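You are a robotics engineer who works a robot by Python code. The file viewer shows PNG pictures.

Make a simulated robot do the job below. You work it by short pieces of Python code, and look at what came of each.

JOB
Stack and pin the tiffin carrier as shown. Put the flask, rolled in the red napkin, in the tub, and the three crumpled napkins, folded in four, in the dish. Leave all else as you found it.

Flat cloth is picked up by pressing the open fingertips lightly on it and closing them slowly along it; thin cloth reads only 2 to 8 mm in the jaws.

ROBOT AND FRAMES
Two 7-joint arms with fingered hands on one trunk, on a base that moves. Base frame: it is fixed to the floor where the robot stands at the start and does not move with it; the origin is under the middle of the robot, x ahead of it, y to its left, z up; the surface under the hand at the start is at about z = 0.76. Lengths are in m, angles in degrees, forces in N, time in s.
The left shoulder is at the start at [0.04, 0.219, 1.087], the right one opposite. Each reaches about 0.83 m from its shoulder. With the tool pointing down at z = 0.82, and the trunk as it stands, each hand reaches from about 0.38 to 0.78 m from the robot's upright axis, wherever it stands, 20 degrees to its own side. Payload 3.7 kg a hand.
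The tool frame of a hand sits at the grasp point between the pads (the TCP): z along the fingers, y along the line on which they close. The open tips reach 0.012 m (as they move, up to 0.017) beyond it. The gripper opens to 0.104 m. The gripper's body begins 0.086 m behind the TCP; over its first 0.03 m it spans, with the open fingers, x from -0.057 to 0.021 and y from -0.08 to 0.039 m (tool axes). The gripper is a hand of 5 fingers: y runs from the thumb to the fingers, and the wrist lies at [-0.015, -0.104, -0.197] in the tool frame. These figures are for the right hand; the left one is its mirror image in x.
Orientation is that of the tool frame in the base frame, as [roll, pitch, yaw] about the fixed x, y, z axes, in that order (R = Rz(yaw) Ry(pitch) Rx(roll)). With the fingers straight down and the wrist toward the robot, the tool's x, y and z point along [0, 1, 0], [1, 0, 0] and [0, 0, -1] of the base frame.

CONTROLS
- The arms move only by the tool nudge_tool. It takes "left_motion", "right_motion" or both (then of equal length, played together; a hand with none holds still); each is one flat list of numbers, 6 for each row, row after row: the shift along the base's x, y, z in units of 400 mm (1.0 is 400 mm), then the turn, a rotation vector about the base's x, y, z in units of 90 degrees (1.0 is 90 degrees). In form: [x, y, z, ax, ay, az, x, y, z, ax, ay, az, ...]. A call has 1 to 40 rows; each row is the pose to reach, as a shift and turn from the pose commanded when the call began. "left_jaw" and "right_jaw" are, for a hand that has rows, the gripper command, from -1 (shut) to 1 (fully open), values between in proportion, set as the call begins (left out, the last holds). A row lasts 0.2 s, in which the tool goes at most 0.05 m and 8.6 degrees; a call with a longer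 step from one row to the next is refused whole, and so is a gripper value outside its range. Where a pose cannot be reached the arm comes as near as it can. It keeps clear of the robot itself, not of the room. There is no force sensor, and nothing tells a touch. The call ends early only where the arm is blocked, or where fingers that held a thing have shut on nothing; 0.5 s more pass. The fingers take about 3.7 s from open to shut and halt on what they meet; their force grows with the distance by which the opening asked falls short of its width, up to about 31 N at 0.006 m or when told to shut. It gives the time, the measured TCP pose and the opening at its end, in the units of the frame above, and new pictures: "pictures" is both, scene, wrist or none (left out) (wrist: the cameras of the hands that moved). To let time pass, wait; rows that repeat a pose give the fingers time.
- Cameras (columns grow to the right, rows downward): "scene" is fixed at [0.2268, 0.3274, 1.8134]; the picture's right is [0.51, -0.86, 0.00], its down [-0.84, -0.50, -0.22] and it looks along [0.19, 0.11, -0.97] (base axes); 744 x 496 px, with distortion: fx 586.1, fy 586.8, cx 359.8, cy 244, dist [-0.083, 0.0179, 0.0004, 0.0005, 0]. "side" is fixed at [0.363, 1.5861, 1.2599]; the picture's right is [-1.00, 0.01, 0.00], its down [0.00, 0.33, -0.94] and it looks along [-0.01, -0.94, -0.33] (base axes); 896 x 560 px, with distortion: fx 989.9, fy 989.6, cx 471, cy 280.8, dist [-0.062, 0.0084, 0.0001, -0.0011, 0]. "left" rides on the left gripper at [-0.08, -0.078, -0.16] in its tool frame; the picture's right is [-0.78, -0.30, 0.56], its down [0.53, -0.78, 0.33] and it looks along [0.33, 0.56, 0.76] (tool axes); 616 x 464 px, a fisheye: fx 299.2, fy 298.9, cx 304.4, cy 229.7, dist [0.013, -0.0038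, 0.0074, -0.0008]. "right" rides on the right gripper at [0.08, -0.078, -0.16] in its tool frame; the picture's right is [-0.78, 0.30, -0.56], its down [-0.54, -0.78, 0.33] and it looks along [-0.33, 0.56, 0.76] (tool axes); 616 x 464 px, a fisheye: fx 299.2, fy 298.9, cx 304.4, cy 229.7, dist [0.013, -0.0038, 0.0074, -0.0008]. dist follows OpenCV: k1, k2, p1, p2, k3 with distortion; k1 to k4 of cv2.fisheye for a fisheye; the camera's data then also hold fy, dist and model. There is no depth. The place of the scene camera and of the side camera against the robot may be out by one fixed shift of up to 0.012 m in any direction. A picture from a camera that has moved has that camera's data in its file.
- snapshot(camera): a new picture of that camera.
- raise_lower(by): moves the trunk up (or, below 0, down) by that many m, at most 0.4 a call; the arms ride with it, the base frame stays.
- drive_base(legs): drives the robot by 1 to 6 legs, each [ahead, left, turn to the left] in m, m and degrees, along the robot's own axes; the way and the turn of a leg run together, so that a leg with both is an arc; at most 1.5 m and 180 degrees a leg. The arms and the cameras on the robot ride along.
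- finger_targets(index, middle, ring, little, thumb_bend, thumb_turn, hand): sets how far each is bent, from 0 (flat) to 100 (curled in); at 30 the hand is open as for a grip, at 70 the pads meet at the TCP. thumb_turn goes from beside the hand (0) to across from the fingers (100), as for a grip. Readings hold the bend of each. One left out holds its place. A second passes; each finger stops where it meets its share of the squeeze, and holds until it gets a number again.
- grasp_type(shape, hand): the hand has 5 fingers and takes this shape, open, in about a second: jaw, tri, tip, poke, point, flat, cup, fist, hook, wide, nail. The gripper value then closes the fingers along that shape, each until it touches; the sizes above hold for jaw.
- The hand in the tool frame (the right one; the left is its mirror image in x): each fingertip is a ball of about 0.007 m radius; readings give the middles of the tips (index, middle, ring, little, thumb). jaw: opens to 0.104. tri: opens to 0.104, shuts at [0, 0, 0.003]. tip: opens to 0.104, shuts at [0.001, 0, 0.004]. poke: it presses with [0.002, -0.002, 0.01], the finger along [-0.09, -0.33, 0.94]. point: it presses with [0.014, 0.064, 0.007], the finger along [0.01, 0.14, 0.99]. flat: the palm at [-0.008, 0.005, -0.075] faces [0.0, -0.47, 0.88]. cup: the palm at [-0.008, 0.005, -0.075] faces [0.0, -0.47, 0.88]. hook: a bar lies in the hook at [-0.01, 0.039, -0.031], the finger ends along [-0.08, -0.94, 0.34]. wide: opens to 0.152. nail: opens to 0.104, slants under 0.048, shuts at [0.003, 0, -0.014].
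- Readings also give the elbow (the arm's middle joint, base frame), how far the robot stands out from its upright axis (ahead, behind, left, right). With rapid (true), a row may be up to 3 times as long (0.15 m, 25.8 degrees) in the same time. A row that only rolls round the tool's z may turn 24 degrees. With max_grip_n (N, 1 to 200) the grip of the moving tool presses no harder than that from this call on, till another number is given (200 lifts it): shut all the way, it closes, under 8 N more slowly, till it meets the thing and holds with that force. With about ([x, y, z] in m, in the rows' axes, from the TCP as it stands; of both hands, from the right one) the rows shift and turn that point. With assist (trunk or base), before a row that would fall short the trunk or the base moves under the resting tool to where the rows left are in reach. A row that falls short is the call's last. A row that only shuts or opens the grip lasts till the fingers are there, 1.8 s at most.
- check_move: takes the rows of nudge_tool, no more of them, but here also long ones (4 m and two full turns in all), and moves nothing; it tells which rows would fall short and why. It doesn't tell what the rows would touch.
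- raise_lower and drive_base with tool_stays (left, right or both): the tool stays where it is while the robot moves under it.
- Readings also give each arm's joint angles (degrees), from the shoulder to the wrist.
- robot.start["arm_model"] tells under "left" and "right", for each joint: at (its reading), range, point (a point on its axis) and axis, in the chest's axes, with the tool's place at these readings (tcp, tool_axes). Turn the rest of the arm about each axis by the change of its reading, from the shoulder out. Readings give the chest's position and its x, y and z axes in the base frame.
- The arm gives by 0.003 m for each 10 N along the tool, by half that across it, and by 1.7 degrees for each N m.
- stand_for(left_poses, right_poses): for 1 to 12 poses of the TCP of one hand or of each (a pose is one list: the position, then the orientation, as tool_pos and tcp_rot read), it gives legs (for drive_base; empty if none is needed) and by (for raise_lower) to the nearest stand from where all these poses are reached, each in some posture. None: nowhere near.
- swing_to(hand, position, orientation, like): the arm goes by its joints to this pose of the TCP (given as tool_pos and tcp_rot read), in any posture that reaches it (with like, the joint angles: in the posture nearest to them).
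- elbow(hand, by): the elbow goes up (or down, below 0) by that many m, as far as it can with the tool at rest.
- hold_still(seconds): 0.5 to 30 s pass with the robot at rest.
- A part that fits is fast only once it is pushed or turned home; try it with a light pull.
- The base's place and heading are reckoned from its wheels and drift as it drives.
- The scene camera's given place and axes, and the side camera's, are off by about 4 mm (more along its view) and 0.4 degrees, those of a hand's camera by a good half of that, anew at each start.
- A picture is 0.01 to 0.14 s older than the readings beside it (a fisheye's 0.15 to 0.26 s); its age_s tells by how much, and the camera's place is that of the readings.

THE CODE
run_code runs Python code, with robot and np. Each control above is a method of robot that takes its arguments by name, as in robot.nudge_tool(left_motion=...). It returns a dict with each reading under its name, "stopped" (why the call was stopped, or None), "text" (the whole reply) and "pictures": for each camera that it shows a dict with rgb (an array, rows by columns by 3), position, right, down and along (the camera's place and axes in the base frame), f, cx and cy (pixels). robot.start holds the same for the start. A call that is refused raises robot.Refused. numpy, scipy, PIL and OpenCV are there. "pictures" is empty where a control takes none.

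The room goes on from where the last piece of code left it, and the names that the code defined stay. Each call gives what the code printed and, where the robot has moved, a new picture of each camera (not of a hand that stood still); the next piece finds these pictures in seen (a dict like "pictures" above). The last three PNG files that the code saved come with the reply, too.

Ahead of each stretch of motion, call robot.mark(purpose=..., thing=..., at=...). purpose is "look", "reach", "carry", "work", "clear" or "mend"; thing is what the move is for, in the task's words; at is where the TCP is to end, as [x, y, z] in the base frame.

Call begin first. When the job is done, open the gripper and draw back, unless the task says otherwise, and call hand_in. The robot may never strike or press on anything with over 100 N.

Request:
begin()

```text
The code runs in /workdir/runs/start0.
time_s: 0.0
left_tool_pos: [0.3378, 0.4483, 1.0335]
left_tcp_rot: [180.0, 0.1, 89.5]
left_grip_width: 0.1037
left_shape: jaw
left_bend: [30.0, 30.0, 30.0, 30.0, 30.0, 97.0]
left_fingertips: [[-0.0058, 0.0586, 0.0032], [0.0105, 0.0582, 0.004], [0.0269, 0.0602, 0.0004], [0.0432, 0.0574, -0.0195], [0.0, -0.0591, 0.0022]]
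left_joint angles: [-16.5, 76.3, 59.8, 119.7, 85.9, -98.6, 17.5]
left_elbow: [0.033, 0.5309, 1.029]
right_tool_pos: [0.5308, 0.0451, 1.0125]
right_tcp_rot: [179.9, 0.2, 89.4]
right_grip_width: 0.1037
right_shape: jaw
right_bend: [30.0, 30.0, 30.0, 30.0, 30.0, 97.0]
right_fingertips: [[0.0057, 0.0576, 0.0036], [-0.0105, 0.0582, 0.0038], [-0.0277, 0.0592, 0.0009], [-0.0428, 0.0569, -0.0198], [0.0002, -0.0591, 0.0023]]
right_joint angles: [74.8, -4.7, -44.9, 85.9, 24.9, -115.2, 51.6]
right_elbow: [0.348, -0.1789, 1.0181]
trunk travel left (down, up): [-0.325, 0.147]
robot x, y, heading: [-0.0012, 0.0003, -0.1]
stands out: [0.6, 0.39, 0.6, 0.28]
chest position: [0.001, 0.0026, 1.0868]
chest axes: [[1.0, 0.0, -0.0011], [0.0, 1.0, -0.0025], [0.0011, 0.0025, 1.0]]
at 0 s; pictures: scene, right, left, side
```

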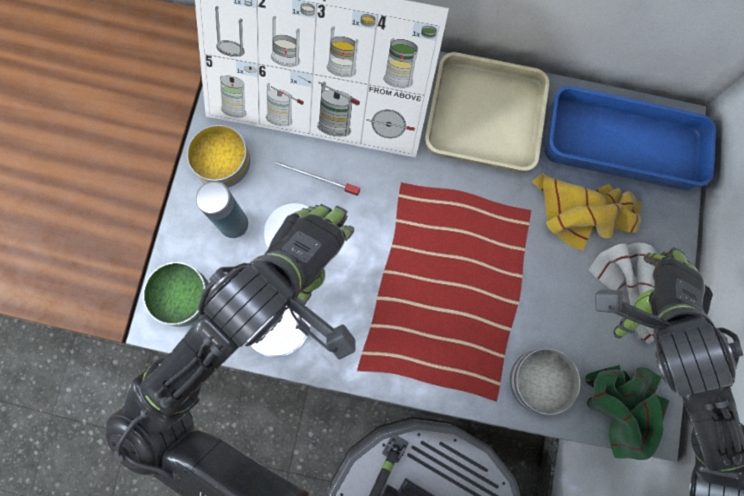

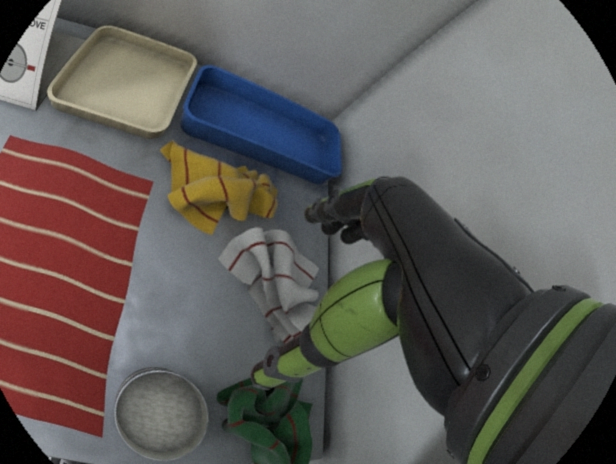

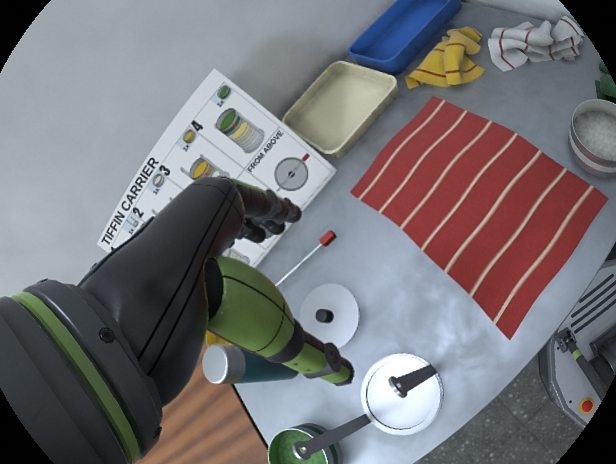

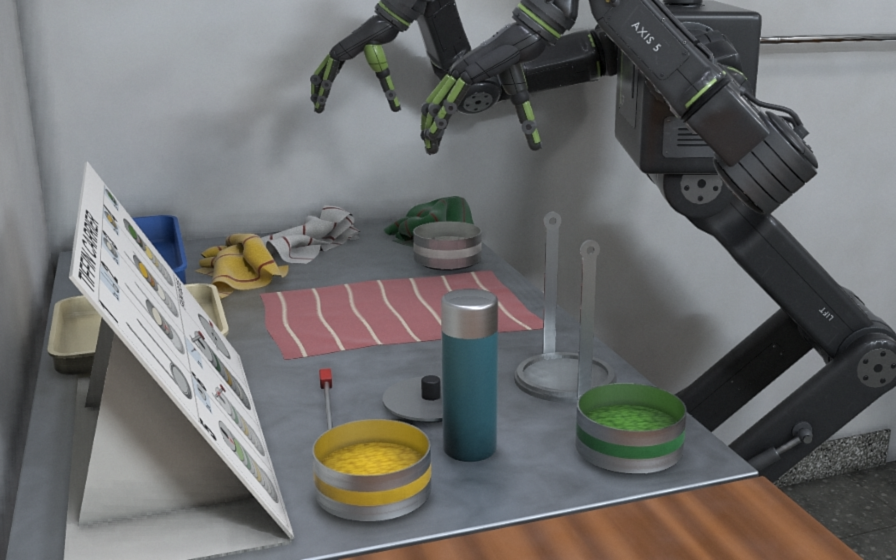

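```python
import cv2, numpy as np, json
from PIL import Image
S=robot.start
print(S.keys())
for k,v in S['pictures'].items():
    print(k,{a:(b if a!='rgb' else b.shape) for a,b in v.items()})
print(json.dumps(S['arm_model'],default=str))
def crop(img,x0,y0,x1,y1,s,name):
    c=img[y0:y1,x0:x1]
    c=cv2.resize(c,None,fx=s,fy=s,interpolation=cv2.INTER_CUBIC)
    Image.fromarray(c).save(name)
P0=S['pictures']
crop(P0['scene']['rgb'],185,0,465,170,5,'card.png')
crop(P0['side']['rgb'],290,180,720,540,3,'side1.png')
crop(P0['left']['rgb'],180,180,480,464,4,'left1.png')
```

```text
dict_keys(['stopped', 'text', 'time_s', 'left_tool_pos', 'left_tcp_rot', 'left_grip_width', 'left_shape', 'left_bend', 'left_fingertips', 'left_joint angles', 'left_elbow', 'right_tool_pos', 'right_tcp_rot', 'right_grip_width', 'right_shape', 'right_bend', 'right_fingertips', 'right_joint angles', 'right_elbow', 'trunk travel left (down, up)', 'robot x, y, heading', 'stands out', 'chest position', 'chest axes', 'pictures', 'arm_model'])
scene {'position': array([0.2268, 0.3274, 1.8134]), 'right': array([ 0.508 , -0.8613,  0.    ]), 'down': array([-0.8394, -0.4951, -0.2245]), 'along': array([ 0.1934,  0.114 , -0.9745]), 'f': 586.1, 'cx': 359.8, 'cy': 244.0, 'fy': 586.8, 'dist': array([-0.083 ,  0.0179,  0.0004,  0.0005,  0.    ]), 'model': 'radial', 'age_s': 0.027, 'rgb': (496, 744, 3)}
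right {'position': array([0.4534, 0.1262, 1.1716]), 'right': array([ 0.2873, -0.7774,  0.5595]), 'down': array([-0.7817, -0.5279, -0.3319]), 'along': array([ 0.5534, -0.3421, -0.7594]), 'f': 299.2, 'cx': 304.4, 'cy': 229.7, 'fy': 298.9, 'dist': array([ 0.013 , -0.0038,  0.0074, -0.0008]), 'model': 'fisheye', 'age_s': 0.215, 'rgb': (464, 616, 3)}
left {'position': array([0.2603, 0.3682, 1.1924]), 'right': array([-0.3021, -0.7752, -0.5548]), 'down': array([-0.7723,  0.5402, -0.3344]), 'along': array([ 0.559 ,  0.3274, -0.7619]), 'f': 299.2, 'cx': 304.4, 'cy': 229.7, 'fy': 298.9, 'dist': array([ 0.013 , -0.0038,  0.0074, -0.0008]), 'model': 'fisheye', 'age_s': 0.227, 'rgb': (464, 616, 3)}
side {'position': array([0.363 , 1.5861, 1.2599]), 'right': array([-1.    ,  0.0097,  0.    ]), 'down': array([ 0.0032,  0.3288, -0.9444]), 'along': array([-0.0091, -0.9444, -0.3288]), 'f': 989.9, 'cx': 471.0, 'cy': 280.8, 'fy': 989.6, 'dist': array([-0.062 ,  0.0084,  0.0001, -0.0011,  0.    ]), 'model': 'radial', 'age_s': 0.036, 'rgb': (560, 896, 3)}
{"left": {"at": [-16.48, 76.3, 59.78, 119.67, 85.86, -98.58, 17.54], "range": [[-66.0, 170.0], [-23.0, 147.0], [-147.0, 147.0], [2.0, 144.0], [-164.0, 164.0], [-115.0, 115.0], [-172.0, 172.0]], "point": [[0.0388, 0.1479, 0.001], [0.0388, 0.2164, 0.0012], [0.0324, 0.3089, -0.0202], [0.032, 0.5288, -0.0568], [0.0997, 0.5192, 0.0103], [0.2308, 0.4585, 0.1472], [0.2641, 0.4583, 0.1034]], "axis": [[0.0, -1.0, -0.0025], [0.9592, 0.0007, -0.2827], [0.0669, -0.9721, 0.2247], [0.6906, -0.1174, -0.7137], [-0.6589, 0.3048, -0.6877], [-0.2477, -0.9511, -0.1843], [-0.604, 0.0029, 0.797]], "slides": [false, false, false, false, false, false, false], "tcp": [0.3357, 0.4431, -0.0498], "tool_axes": [[0.0079, 1.0, 0.0024], [1.0, -0.0079, 0.0028], [0.0028, 0.0024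, -1.0]]}, "right": {"at": [74.8, -4.65, -44.93, 85.94, 24.95, -115.17, 51.63], "range": [[-66.0, 170.0], [-23.0, 147.0], [-147.0, 147.0], [2.0, 144.0], [-164.0, 164.0], [-115.0, 115.0], [-172.0, 172.0]], "point": [[0.0388, -0.1533, 0.0003], [0.0388, -0.2218, 0.0001], [0.1304, -0.2141, -0.0247], [0.3466, -0.1819, -0.0684], [0.3841, -0.1151, -0.0109], [0.4234, 0.0255, 0.1245], [0.4566, 0.0253, 0.0807]], "axis": [[0.0, -1.0, -0.0025], [-0.2612, 0.0024, -0.9653], [0.9621, 0.0817, -0.2601], [0.2399, -0.7073, 0.665], [0.1974, 0.7062, 0.68], [0.6184, -0.6279, 0.4726], [0.6045, -0.0041, -0.7966]], "slides": [false, false, false, false, false, false, false], "tcp": [0.5286, 0.0399, -0.0724], "tool_axes": [[0.0098, 0.9999, 0.0022], [0.9999, -0.0098, 0.0034], [0.0034, 0.0022, -1.0]]}}
at 0 s; pictures: card.png, side1.png, left1.png
```

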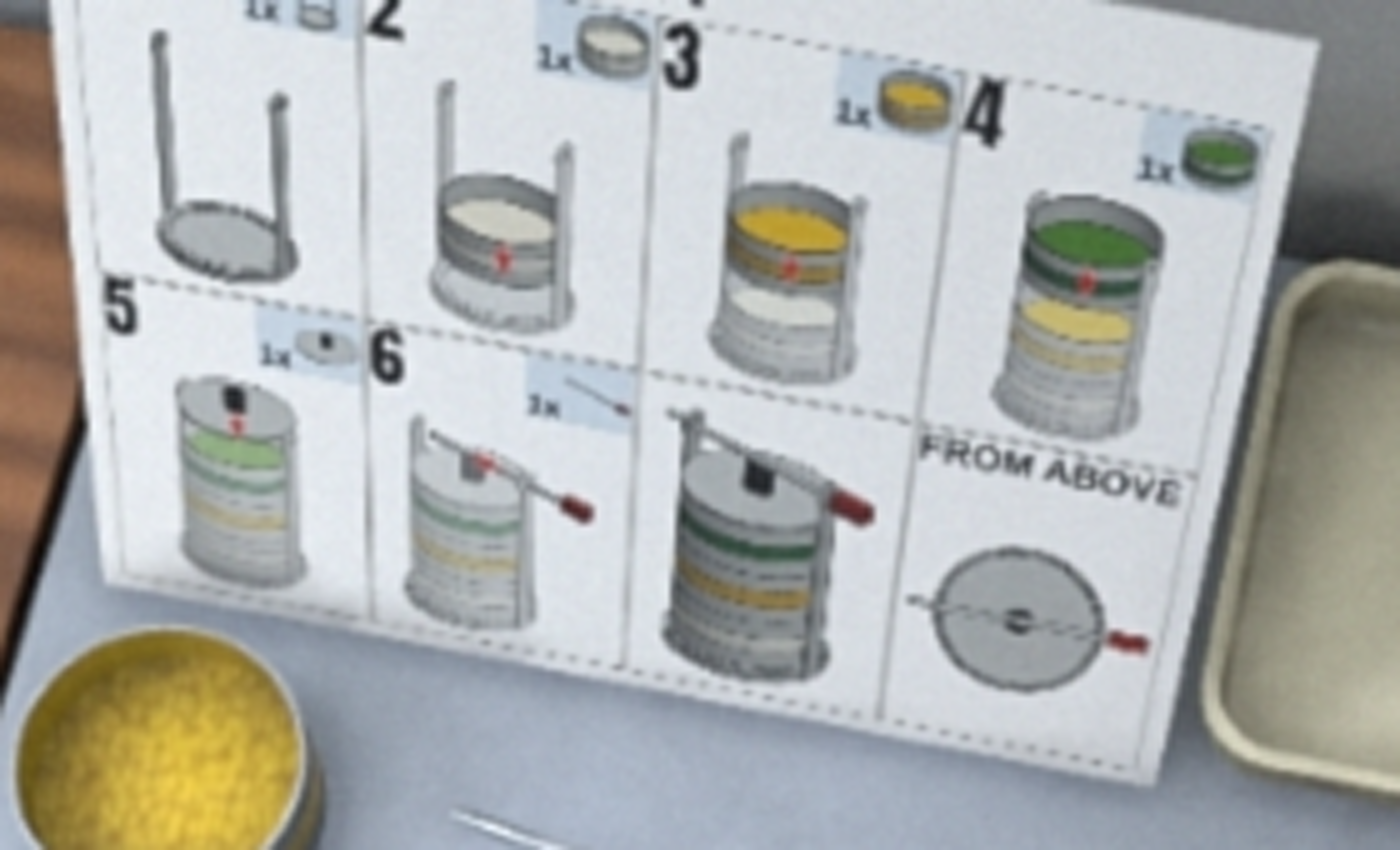

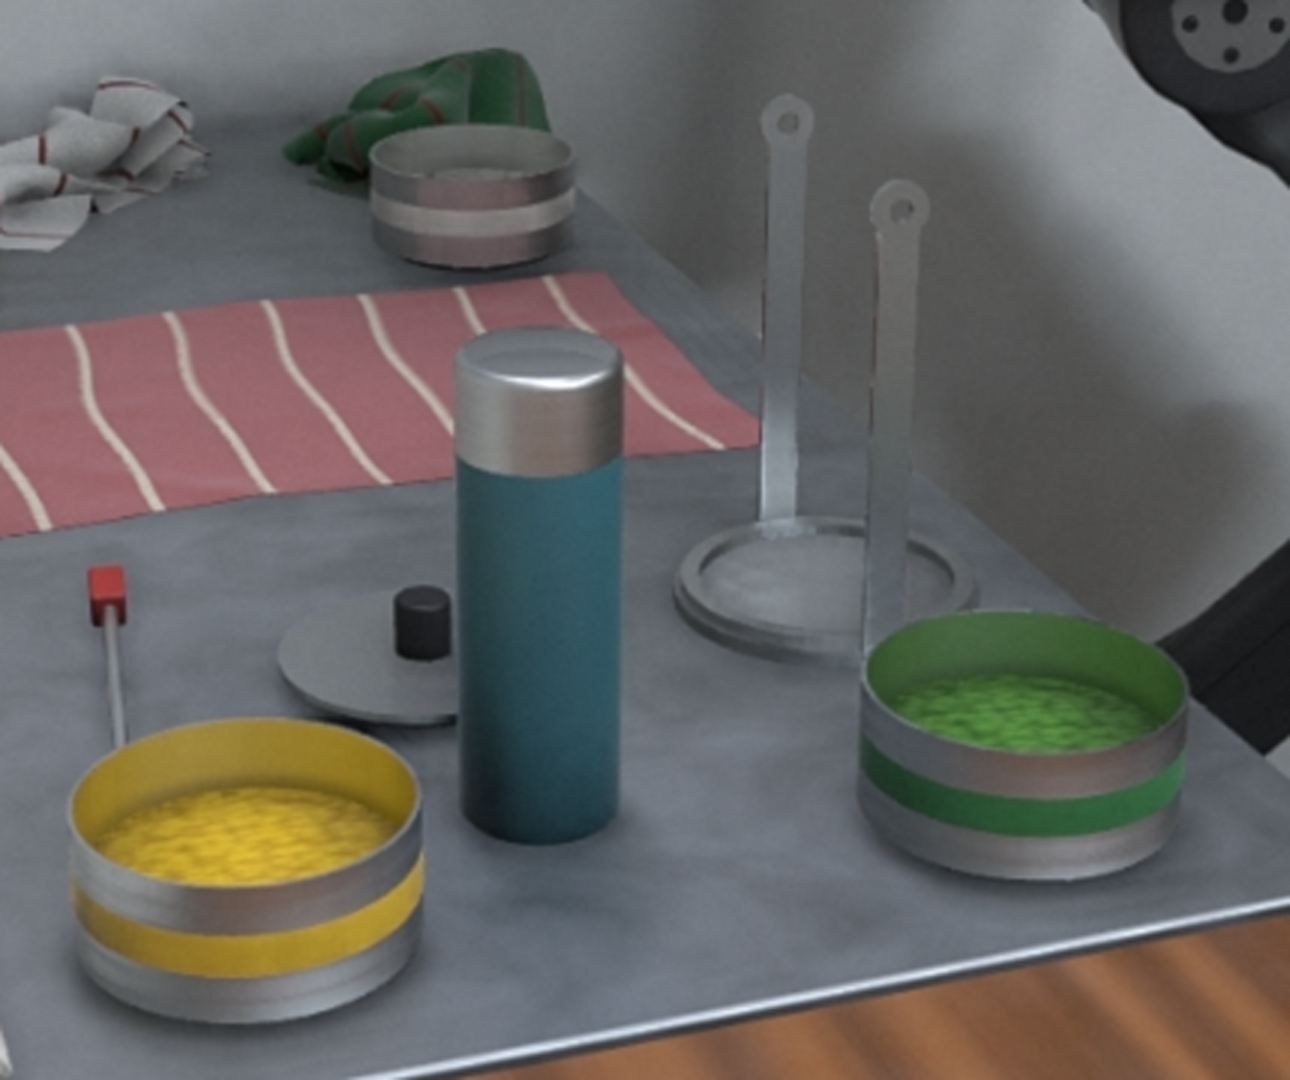

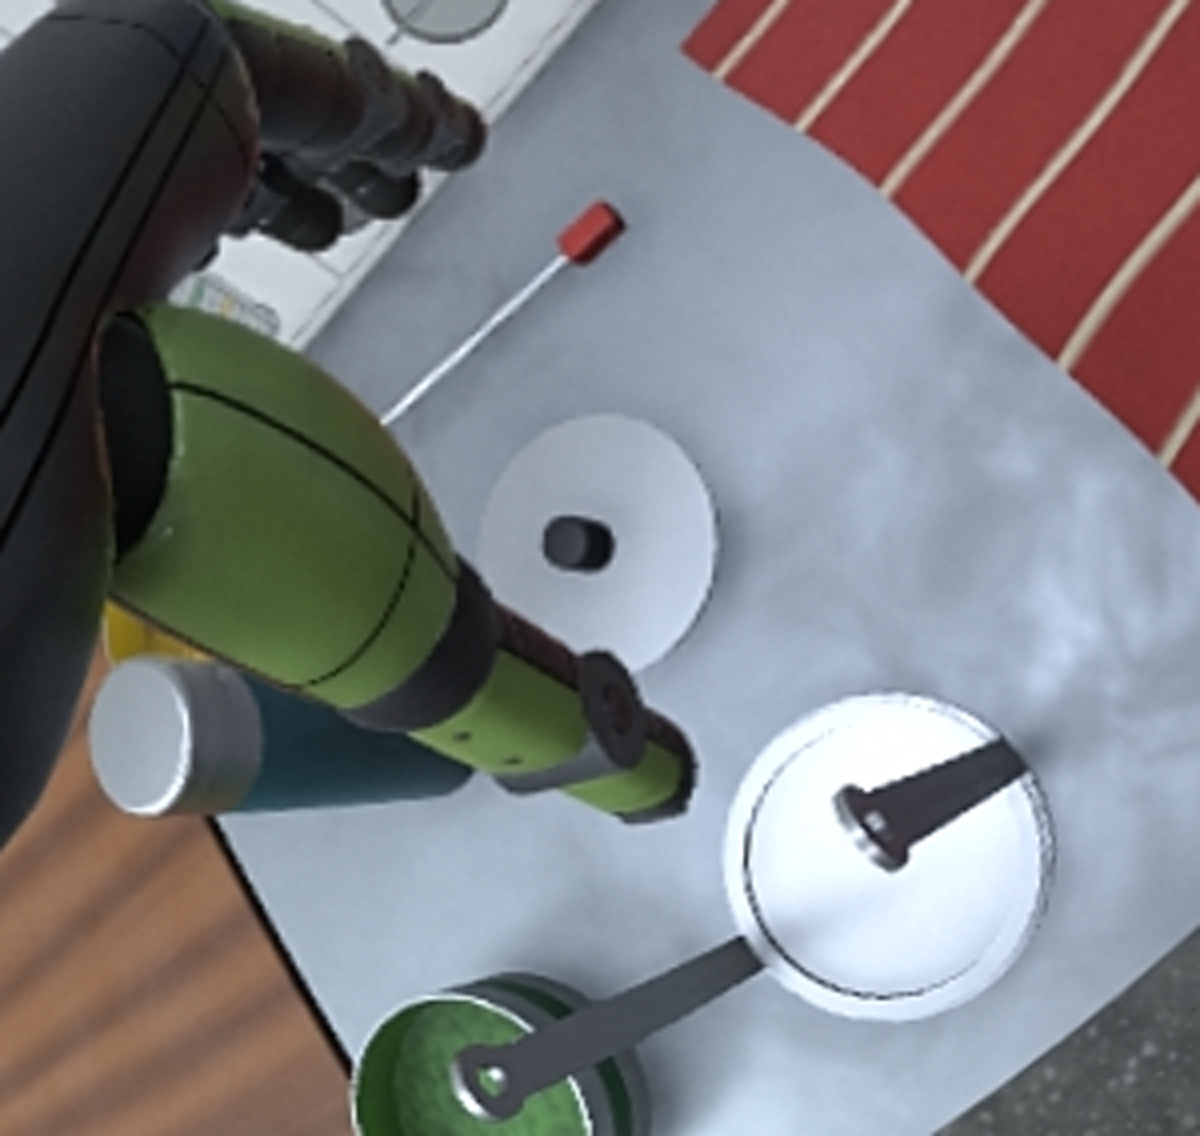

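```python
from scipy.spatial.transform import Rotation as Rot
from scipy.optimize import least_squares
def camR(c):
    M=np.stack([c['right'],c['down'],c['along']]).astype(float)
    U,_,Vt=np.linalg.svd(M); return U@Vt
def K(c): return np.array([[c['f'],0,c['cx']],[0,c['fy'],c['cy']],[0,0,1.]])
def proj(c,P):
    P=np.asarray(P,float); sh=P.shape[:-1]
    X=(P.reshape(-1,3)-c['position'])@camR(c).T
    d=c['dist']
    if c['model']=='fisheye':
        r=np.hypot(X[:,0],X[:,1])+1e-12; th=np.arctan2(r,X[:,2])
        td=th*(1+d[0]*th**2+d[1]*th**4+d[2]*th**6+d[3]*th**8)
        x=X[:,0]/r*td; y=X[:,1]/r*td
    else:
        a=X[:,0]/X[:,2]; b=X[:,1]/X[:,2]; r2=a*a+b*b
        r2c=np.minimum(r2,1.5)
        k=1+d[0]*r2c+d[1]*r2c**2+d[4]*r2c**3
        x=a*k+2*d[2]*a*b+d[3]*(r2+2*a*a); y=b*k+d[2]*(r2+2*b*b)+2*d[3]*a*b
    return np.stack([x*c['f']+c['cx'],y*c['fy']+c['cy']],-1).reshape(*sh,2)
def ray(c,uv):
    uv=np.asarray(uv,float); sh=uv.shape[:-1]; uv=uv.reshape(-1,2)
    x=(uv[:,0]-c['cx'])/c['f']; y=(uv[:,1]-c['cy'])/c['fy']; d=c['dist']
    if c['model']=='fisheye':
        td=np.hypot(x,y)+1e-12; th=td.copy()
        for i in range(20): th=td/(1+d[0]*th**2+d[1]*th**4+d[2]*th**6+d[3]*th**8)
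        X=np.stack([x/td*np.sin(th),y/td*np.sin(th),np.cos(th)],-1)
    else:
        a=x.copy(); b=y.copy()
        for i in range(20):
            r2=a*a+b*b; k=1+d[0]*r2+d[1]*r2**2+d[4]*r2**3
            a=(x-(2*d[2]*a*b+d[3]*(r2+2*a*a)))/k; b=(y-(d[2]*(r2+2*b*b)+2*d[3]*a*b))/k
        X=np.stack([a,b,np.ones_like(a)],-1); X/=np.linalg.norm(X,axis=1,keepdims=True)
    return (X@camR(c)).reshape(*sh,3)
def hit(c,uv,z):
    r=ray(c,uv); t=(z-c['position'][2])/r[...,2]
    return c['position']+r*t[...,None]
def tri(obs):
    A=np.zeros((3,3)); b=np.zeros(3)
    for c,uv in obs:
        r=ray(c,uv); M=np.eye(3)-np.outer(r,r); A+=M; b+=M@c['position']
    P=np.linalg.solve(A,b)
    return P,[np.round(proj(c,P)-np.array(uv),1) for c,uv in obs]
def topdown(c,z,xr,yr,res=0.001,grid=0.05,name=None,img=None):
    # picture up = +x, picture right = -y
    xs=np.arange(xr[1],xr[0],-res); ys=np.arange(yr[1],yr[0],-res)
    X,Y=np.meshgrid(xs,ys,indexing='ij')
    uv=proj(c,np.stack([X,Y,np.full_like(X,z)],-1)).astype(np.float32)
    out=cv2.remap(c['rgb'] if img is None else img,uv[...,0],uv[...,1],cv2.INTER_CUBIC)
    if grid:
        o=out.copy()
        for gx in np.arange(np.ceil(xr[0]/grid)*grid,xr[1],grid):
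            r=int(round((xr[1]-gx)/res)); cv2.line(o,(0,r),(o.shape[1],r),(0,255,255),1)
        for gy in np.arange(np.ceil(yr[0]/grid)*grid,yr[1],grid):
            r=int(round((yr[1]-gy)/res)); cv2.line(o,(r,0),(r,o.shape[0]),(0,255,255),1)
        out=cv2.addWeighted(out,0.75,o,0.25,0)
        for gx in np.arange(np.ceil(xr[0]/grid)*grid,xr[1],grid):
            r=int(round((xr[1]-gx)/res)); cv2.putText(out,'%.2f'%gx,(2,r-2),0,0.4,(255,255,0),1)
        for gy in np.arange(np.ceil(yr[0]/grid)*grid,yr[1],grid):
            r=int(round((yr[1]-gy)/res)); cv2.putText(out,'%.2f'%gy,(r+2,12),0,0.4,(255,255,0),1)
    if name: Image.fromarray(out).save(name)
    return out
np.set_printoptions(precision=4,suppress=True,linewidth=150)
sc,sd,L0,R0=P0['scene'],P0['side'],P0['left'],P0['right']
# napkin corners
print(tri([(sc,(401,182)),(sd,(283,358)),(L0,(351,192)),(R0,(10,135))]))
print(tri([(sc,(531,209)),(sd,(261,293)),(L0,(433,96)),(R0,(153,182))]))
print(tri([(sc,(497,400)),(sd,(492,271)),(L0,(607,199)),(R0,(102,436))]))
print(tri([(sc,(358,370)),(L0,(510,339))]))
topdown(sc,0.76,(0.0,1.0),(-0.25,1.0),0.001,name='td.png');
```

```text
(array([0.5878, 0.4425, 0.7588]), [array([ 3.2, -3. ]), array([0.5, 0.6]), array([-0.4,  0.5]), array([-3.2,  3.1])])
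(array([0.6626, 0.2035, 0.7606]), [array([ 3. , -1.2]), array([-0.7, -0.2]), array([-0.1,  0.3]), array([-3.6,  1.9])])
(array([0.3185, 0.0999, 0.7565]), [array([ 0.6, -0.8]), array([-2. ,  1.4]), array([ 0.9, -0.3]), array([-1.6,  2.8])])
(array([0.24  , 0.3373, 0.7101]), [array([ 0.8, -0.4]), array([-0.1,  1.2])])
at 0 s; pictures: td.png
```

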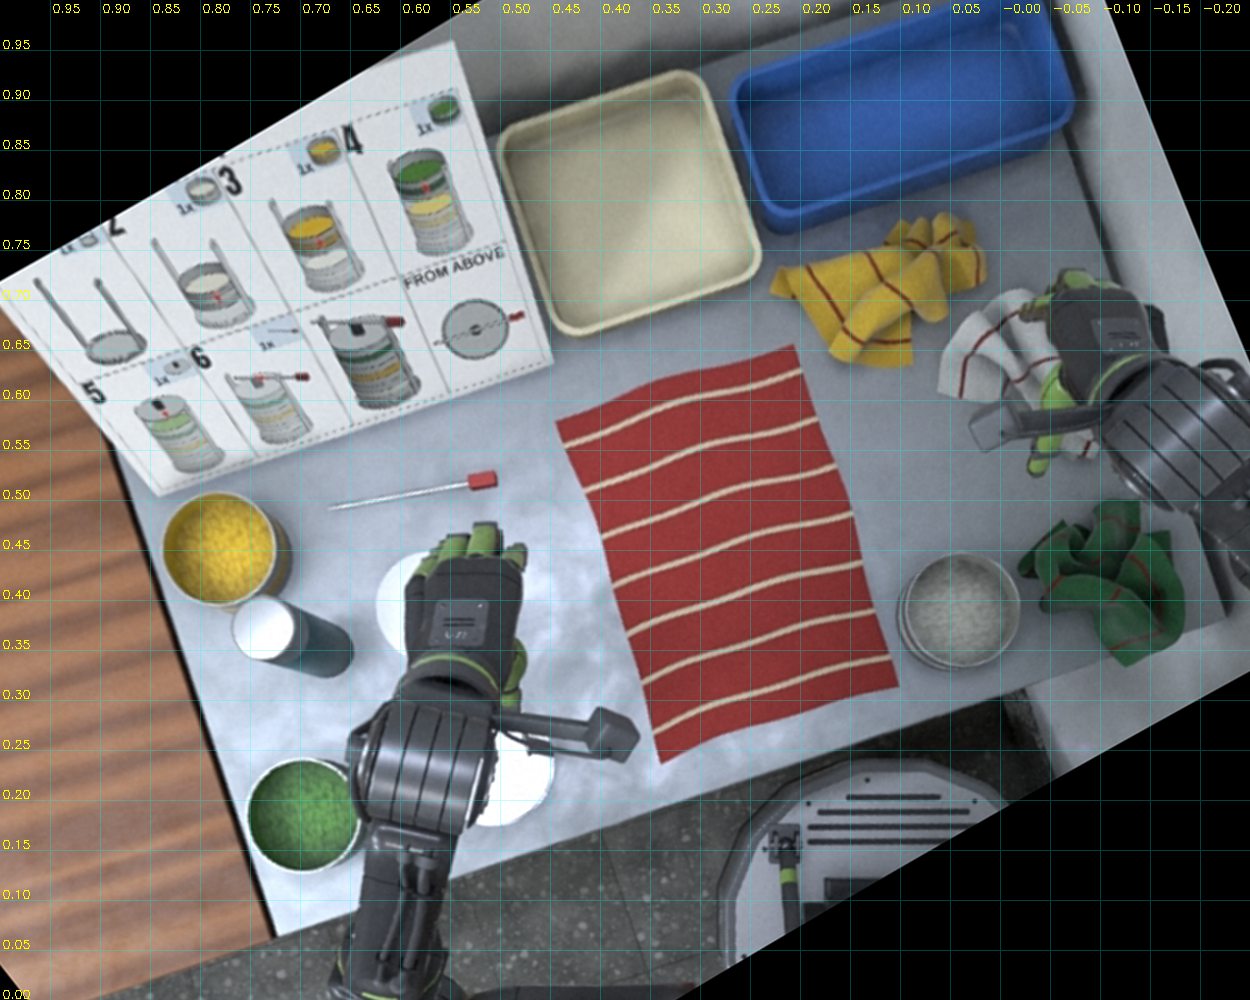

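```python
def zoom(c,x0,y0,x1,y1,s,name=None,pts=None,lines=None,step=10,gain=1.0):
    img=c['rgb'] if isinstance(c,dict) else c
    x0=max(0,int(x0));y0=max(0,int(y0));x1=min(int(x1),img.shape[1]);y1=min(int(y1),img.shape[0])
    o=cv2.resize(img[y0:y1,x0:x1],None,fx=s,fy=s,interpolation=cv2.INTER_CUBIC)
    if gain!=1: o=np.clip(255*(o/255.)**(1/gain),0,255).astype(np.uint8)
    o=np.ascontiguousarray(o)
    f=lambda p:(int(round((p[0]-x0+0.5)*s-0.5)),int(round((p[1]-y0+0.5)*s-0.5)))
    if step:
        for u in range((x0//step+1)*step,x1,step):
            a=f((u,y0))[0]; cv2.line(o,(a,0),(a,8),(255,255,0),1)
            if step*s>=38 or u%(2*step)==0: cv2.putText(o,str(u),(a-12,20),0,0.4,(255,255,0),1)
        for v in range((y0//step+1)*step,y1,step):
            a=f((x0,v))[1]; cv2.line(o,(0,a),(8,a),(255,255,0),1); cv2.putText(o,str(v),(10,a+4),0,0.4,(255,255,0),1)
    if pts is not None:
        for p in np.asarray(pts).reshape(-1,2): cv2.drawMarker(o,f(p),(255,0,255),cv2.MARKER_CROSS,9,1)
    if lines is not None:
        for l in lines:
            for p in np.asarray(l): 
                q=f(p)
                if 0<=q[0]<o.shape[1] and 0<=q[1]<o.shape[0]: cv2.circle(o,q,1,(255,0,255),-1)
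    if name: Image.fromarray(o).save(name)
    return o
zoom(sd,500,200,640,410,6,'a.png',gain=1.3)
zoom(L0,260,340,460,464,7,'b.png')
zoom(sc,130,110,380,370,5,'c.png');
```

```text
at 0 s; pictures: a.png, b.png, c.png
```

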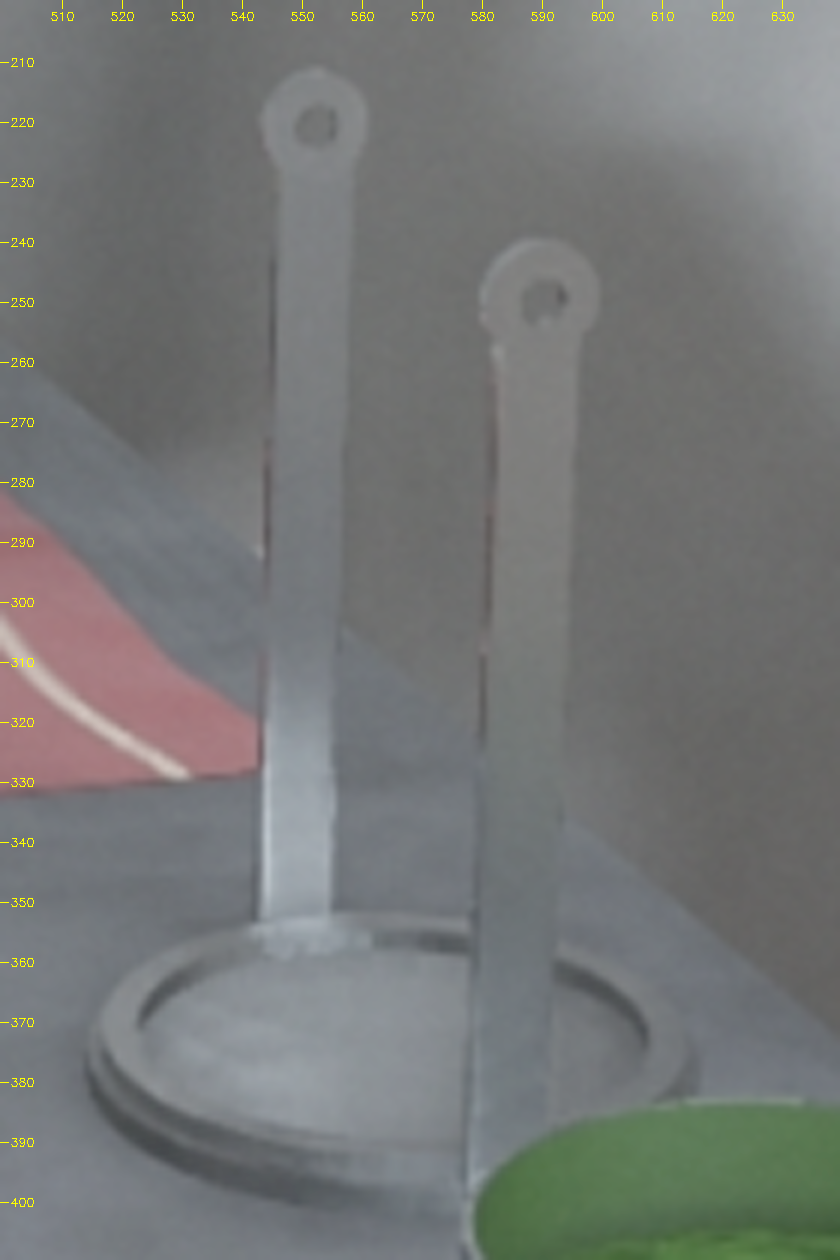

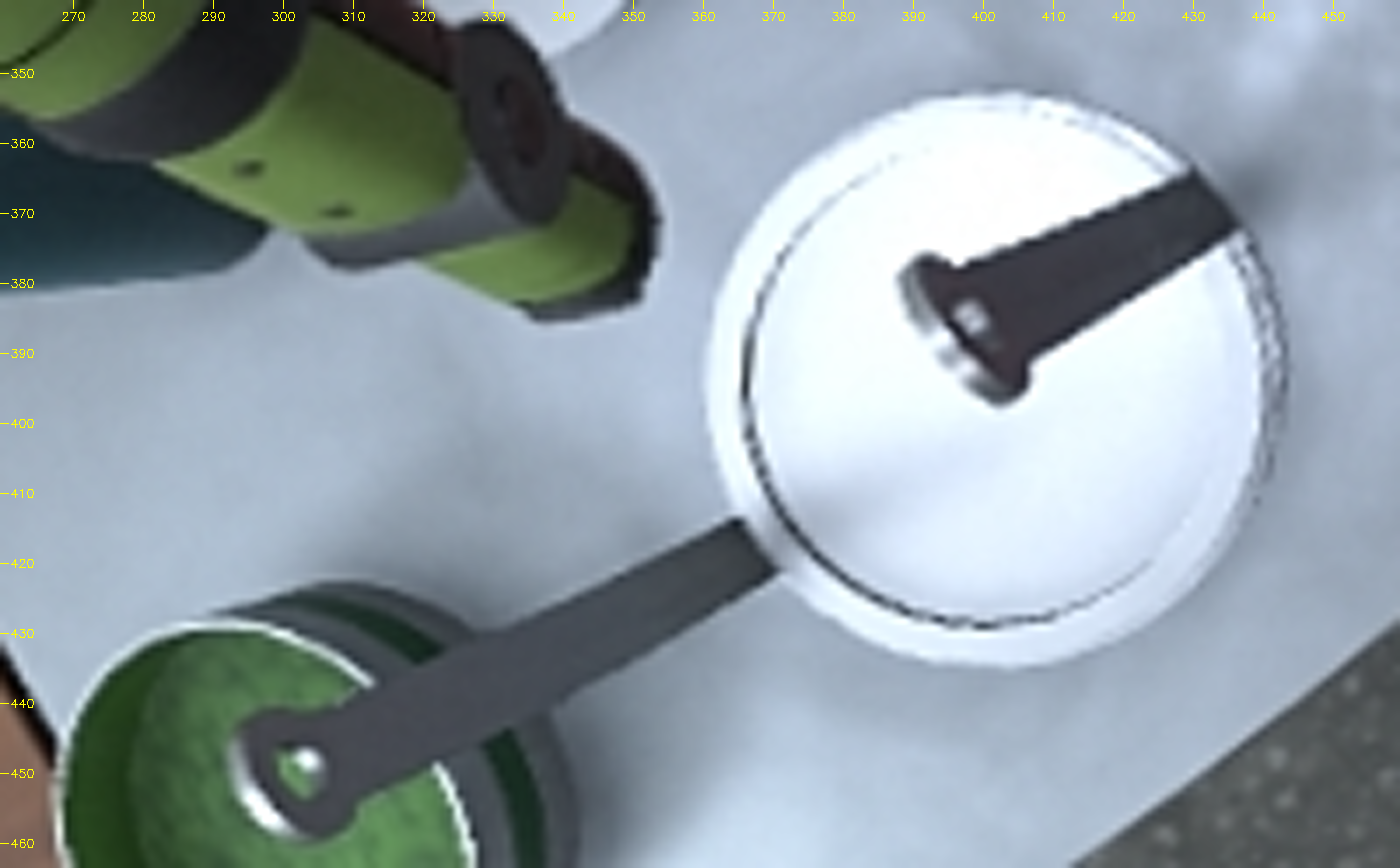

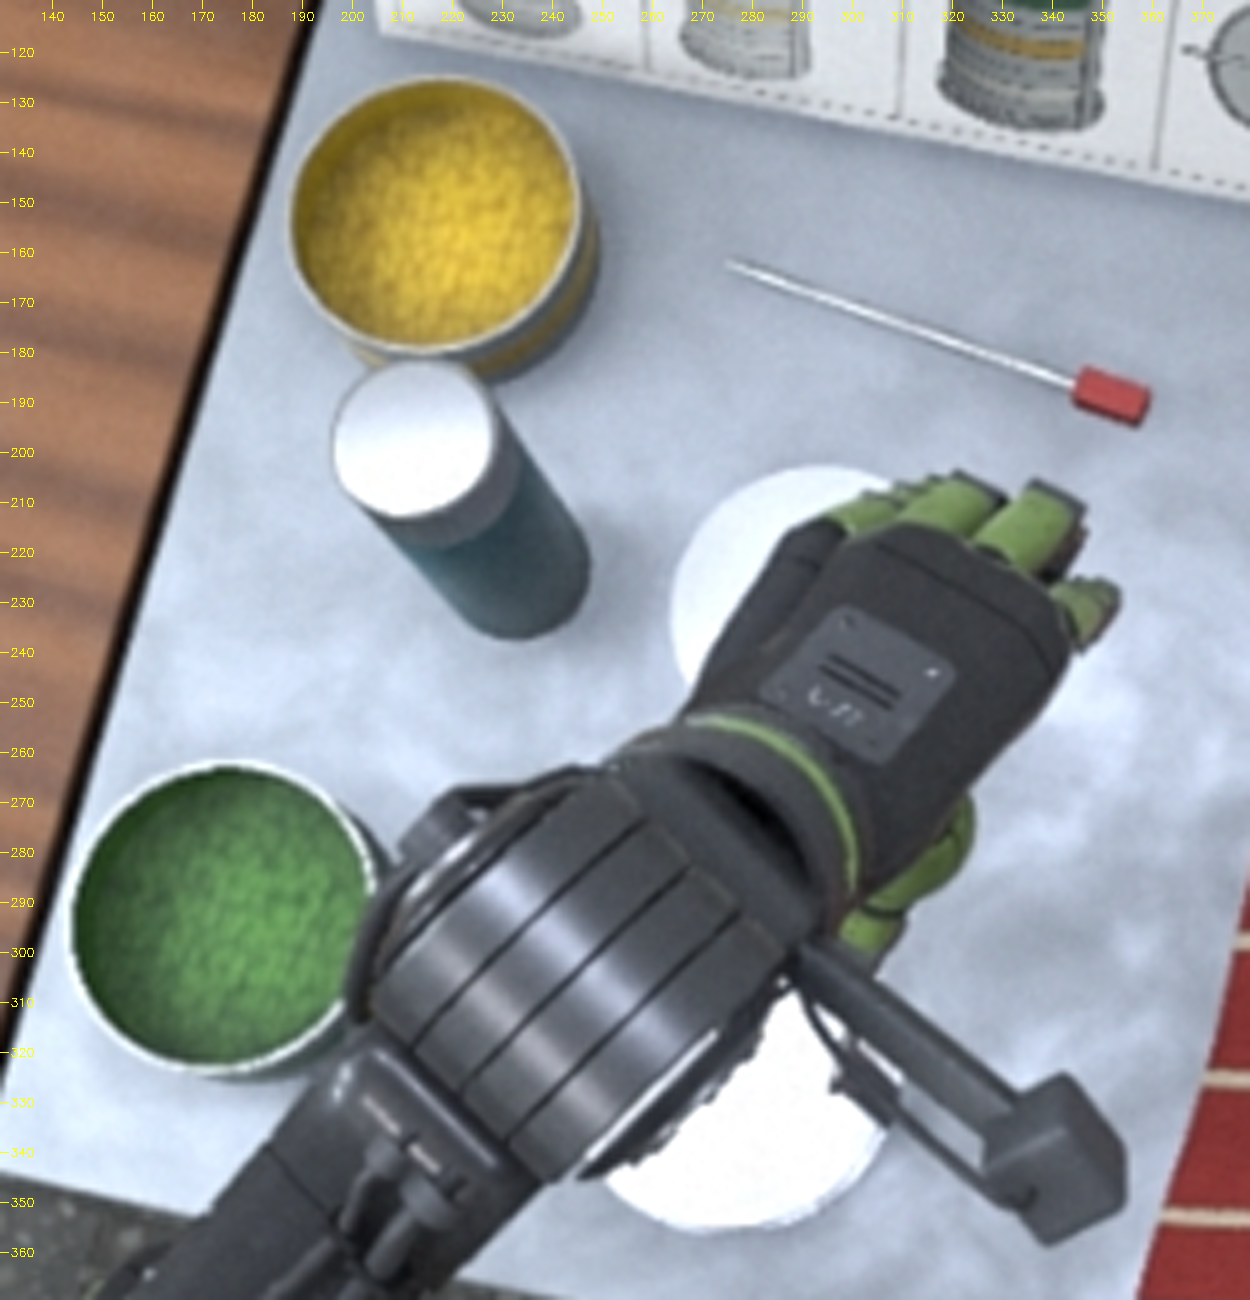

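```python
def redness(img):
    f=img.astype(np.float32); return (f[...,0]-0.5*(f[...,1]+f[...,2]))/(f.sum(-1)/3+10)
outs=[]
for c in (sc,sd,L0,R0):
    outs.append(topdown(c,0.76,(0.2,0.7),(0.05,0.5),0.0008))
Image.fromarray(np.vstack([np.hstack(outs[:2]),np.hstack(outs[2:])])).save('a.png')
```

```text
at 0 s; pictures: a.png
```

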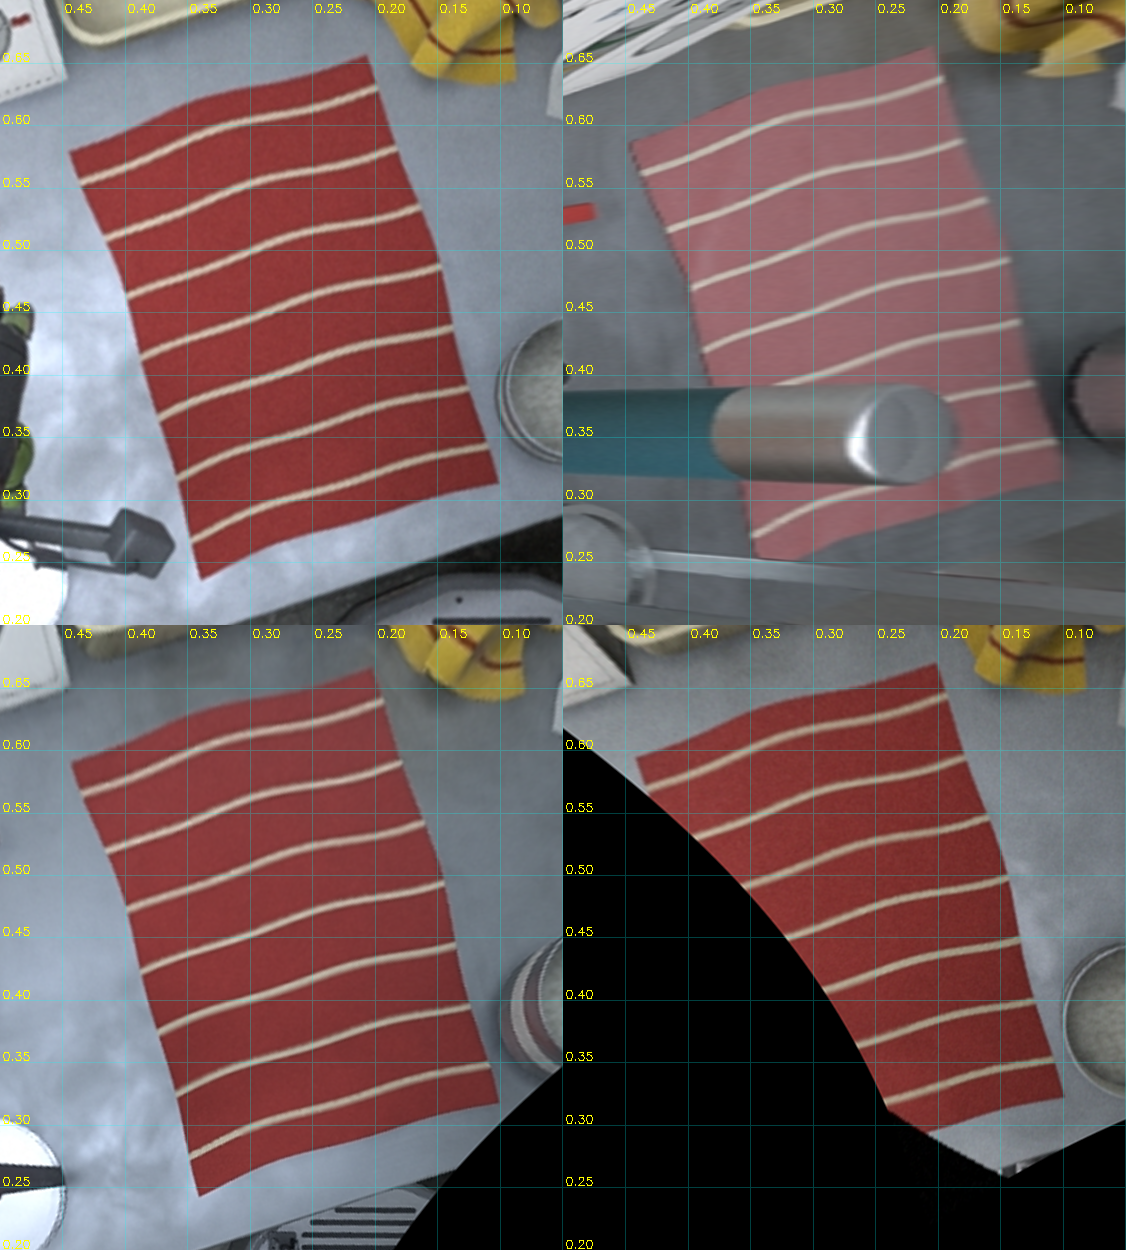

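```python
res=0.0008; xr=(0.2,0.7); yr=(0.05,0.5)
def rect(c): return topdown(c,0.76,xr,yr,res,grid=0)
def rmask(img,c):
    f=img.astype(np.float32); r=(f[...,0]-f[...,1])/(f[...,0]+f[...,1]+10)
    top=np.percentile(r,85); return np.clip((r-0.03)/(top-0.03),0,1).astype(np.float32)
RM={n:rmask(rect(c),c) for n,c in P0.items()}
ref=[(70,152),(80,184),(106,238),(127,296),(140,359),(158,421),(176,480),(191,542),(201,579),(366,56),(377,87),(398,148),(422,207),(442,267),(453,327),(468,387),(487,447),(498,483)]
valid={'side':[0,1,2,3,6,9,10,11,12,13,14,15,16,17],'right':[0,9,10,11,12,13,14,15,16,17],'left':list(range(18))}
def w_of(p): return np.array([xr[1]-p[1]*res,yr[1]-p[0]*res,0.76])
tracks=[]
for i,p in enumerate(ref):
    t={'scene':proj(sc,w_of(p))}
    h=16; T=RM['scene'][p[1]-h:p[1]+h+1,p[0]-h:p[0]+h+1]
    for n in valid:
        if i not in valid[n]: continue
        m=22; W=RM[n][max(0,p[1]-h-m):p[1]+h+m+1,p[0]-h-m:p[0]+h+m+1]
        r=cv2.matchTemplate(W,T,cv2.TM_CCOEFF_NORMED); _,mx,_,l=cv2.minMaxLoc(r)
        a,b=l
        if 0<a<r.shape[1]-1 and 0<b<r.shape[0]-1:
            dx=0.5*(r[b,a-1]-r[b,a+1])/(r[b,a-1]-2*r[b,a]+r[b,a+1]); dy=0.5*(r[b-1,a]-r[b+1,a])/(r[b-1,a]-2*r[b,a]+r[b+1,a])
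            q=(p[0]-m+a+dx,max(0,p[1]-h-m)+h+b+dy); t[n]=proj(P0[n],w_of(q))
    tracks.append(t)
extra=[{'side':(552.3,220.3),'left':(398.3,385.8)},{'side':(590.3,249.6),'left':(302.7,449.2)}]
zoom(L0,200,200,380,400,6,'a.png'); zoom(sd,300,280,510,470,6,'b.png'); zoom(R0,90,350,260,464,7,'c.png');
```

```text
at 0 s; pictures: a.png, b.png, c.png
```

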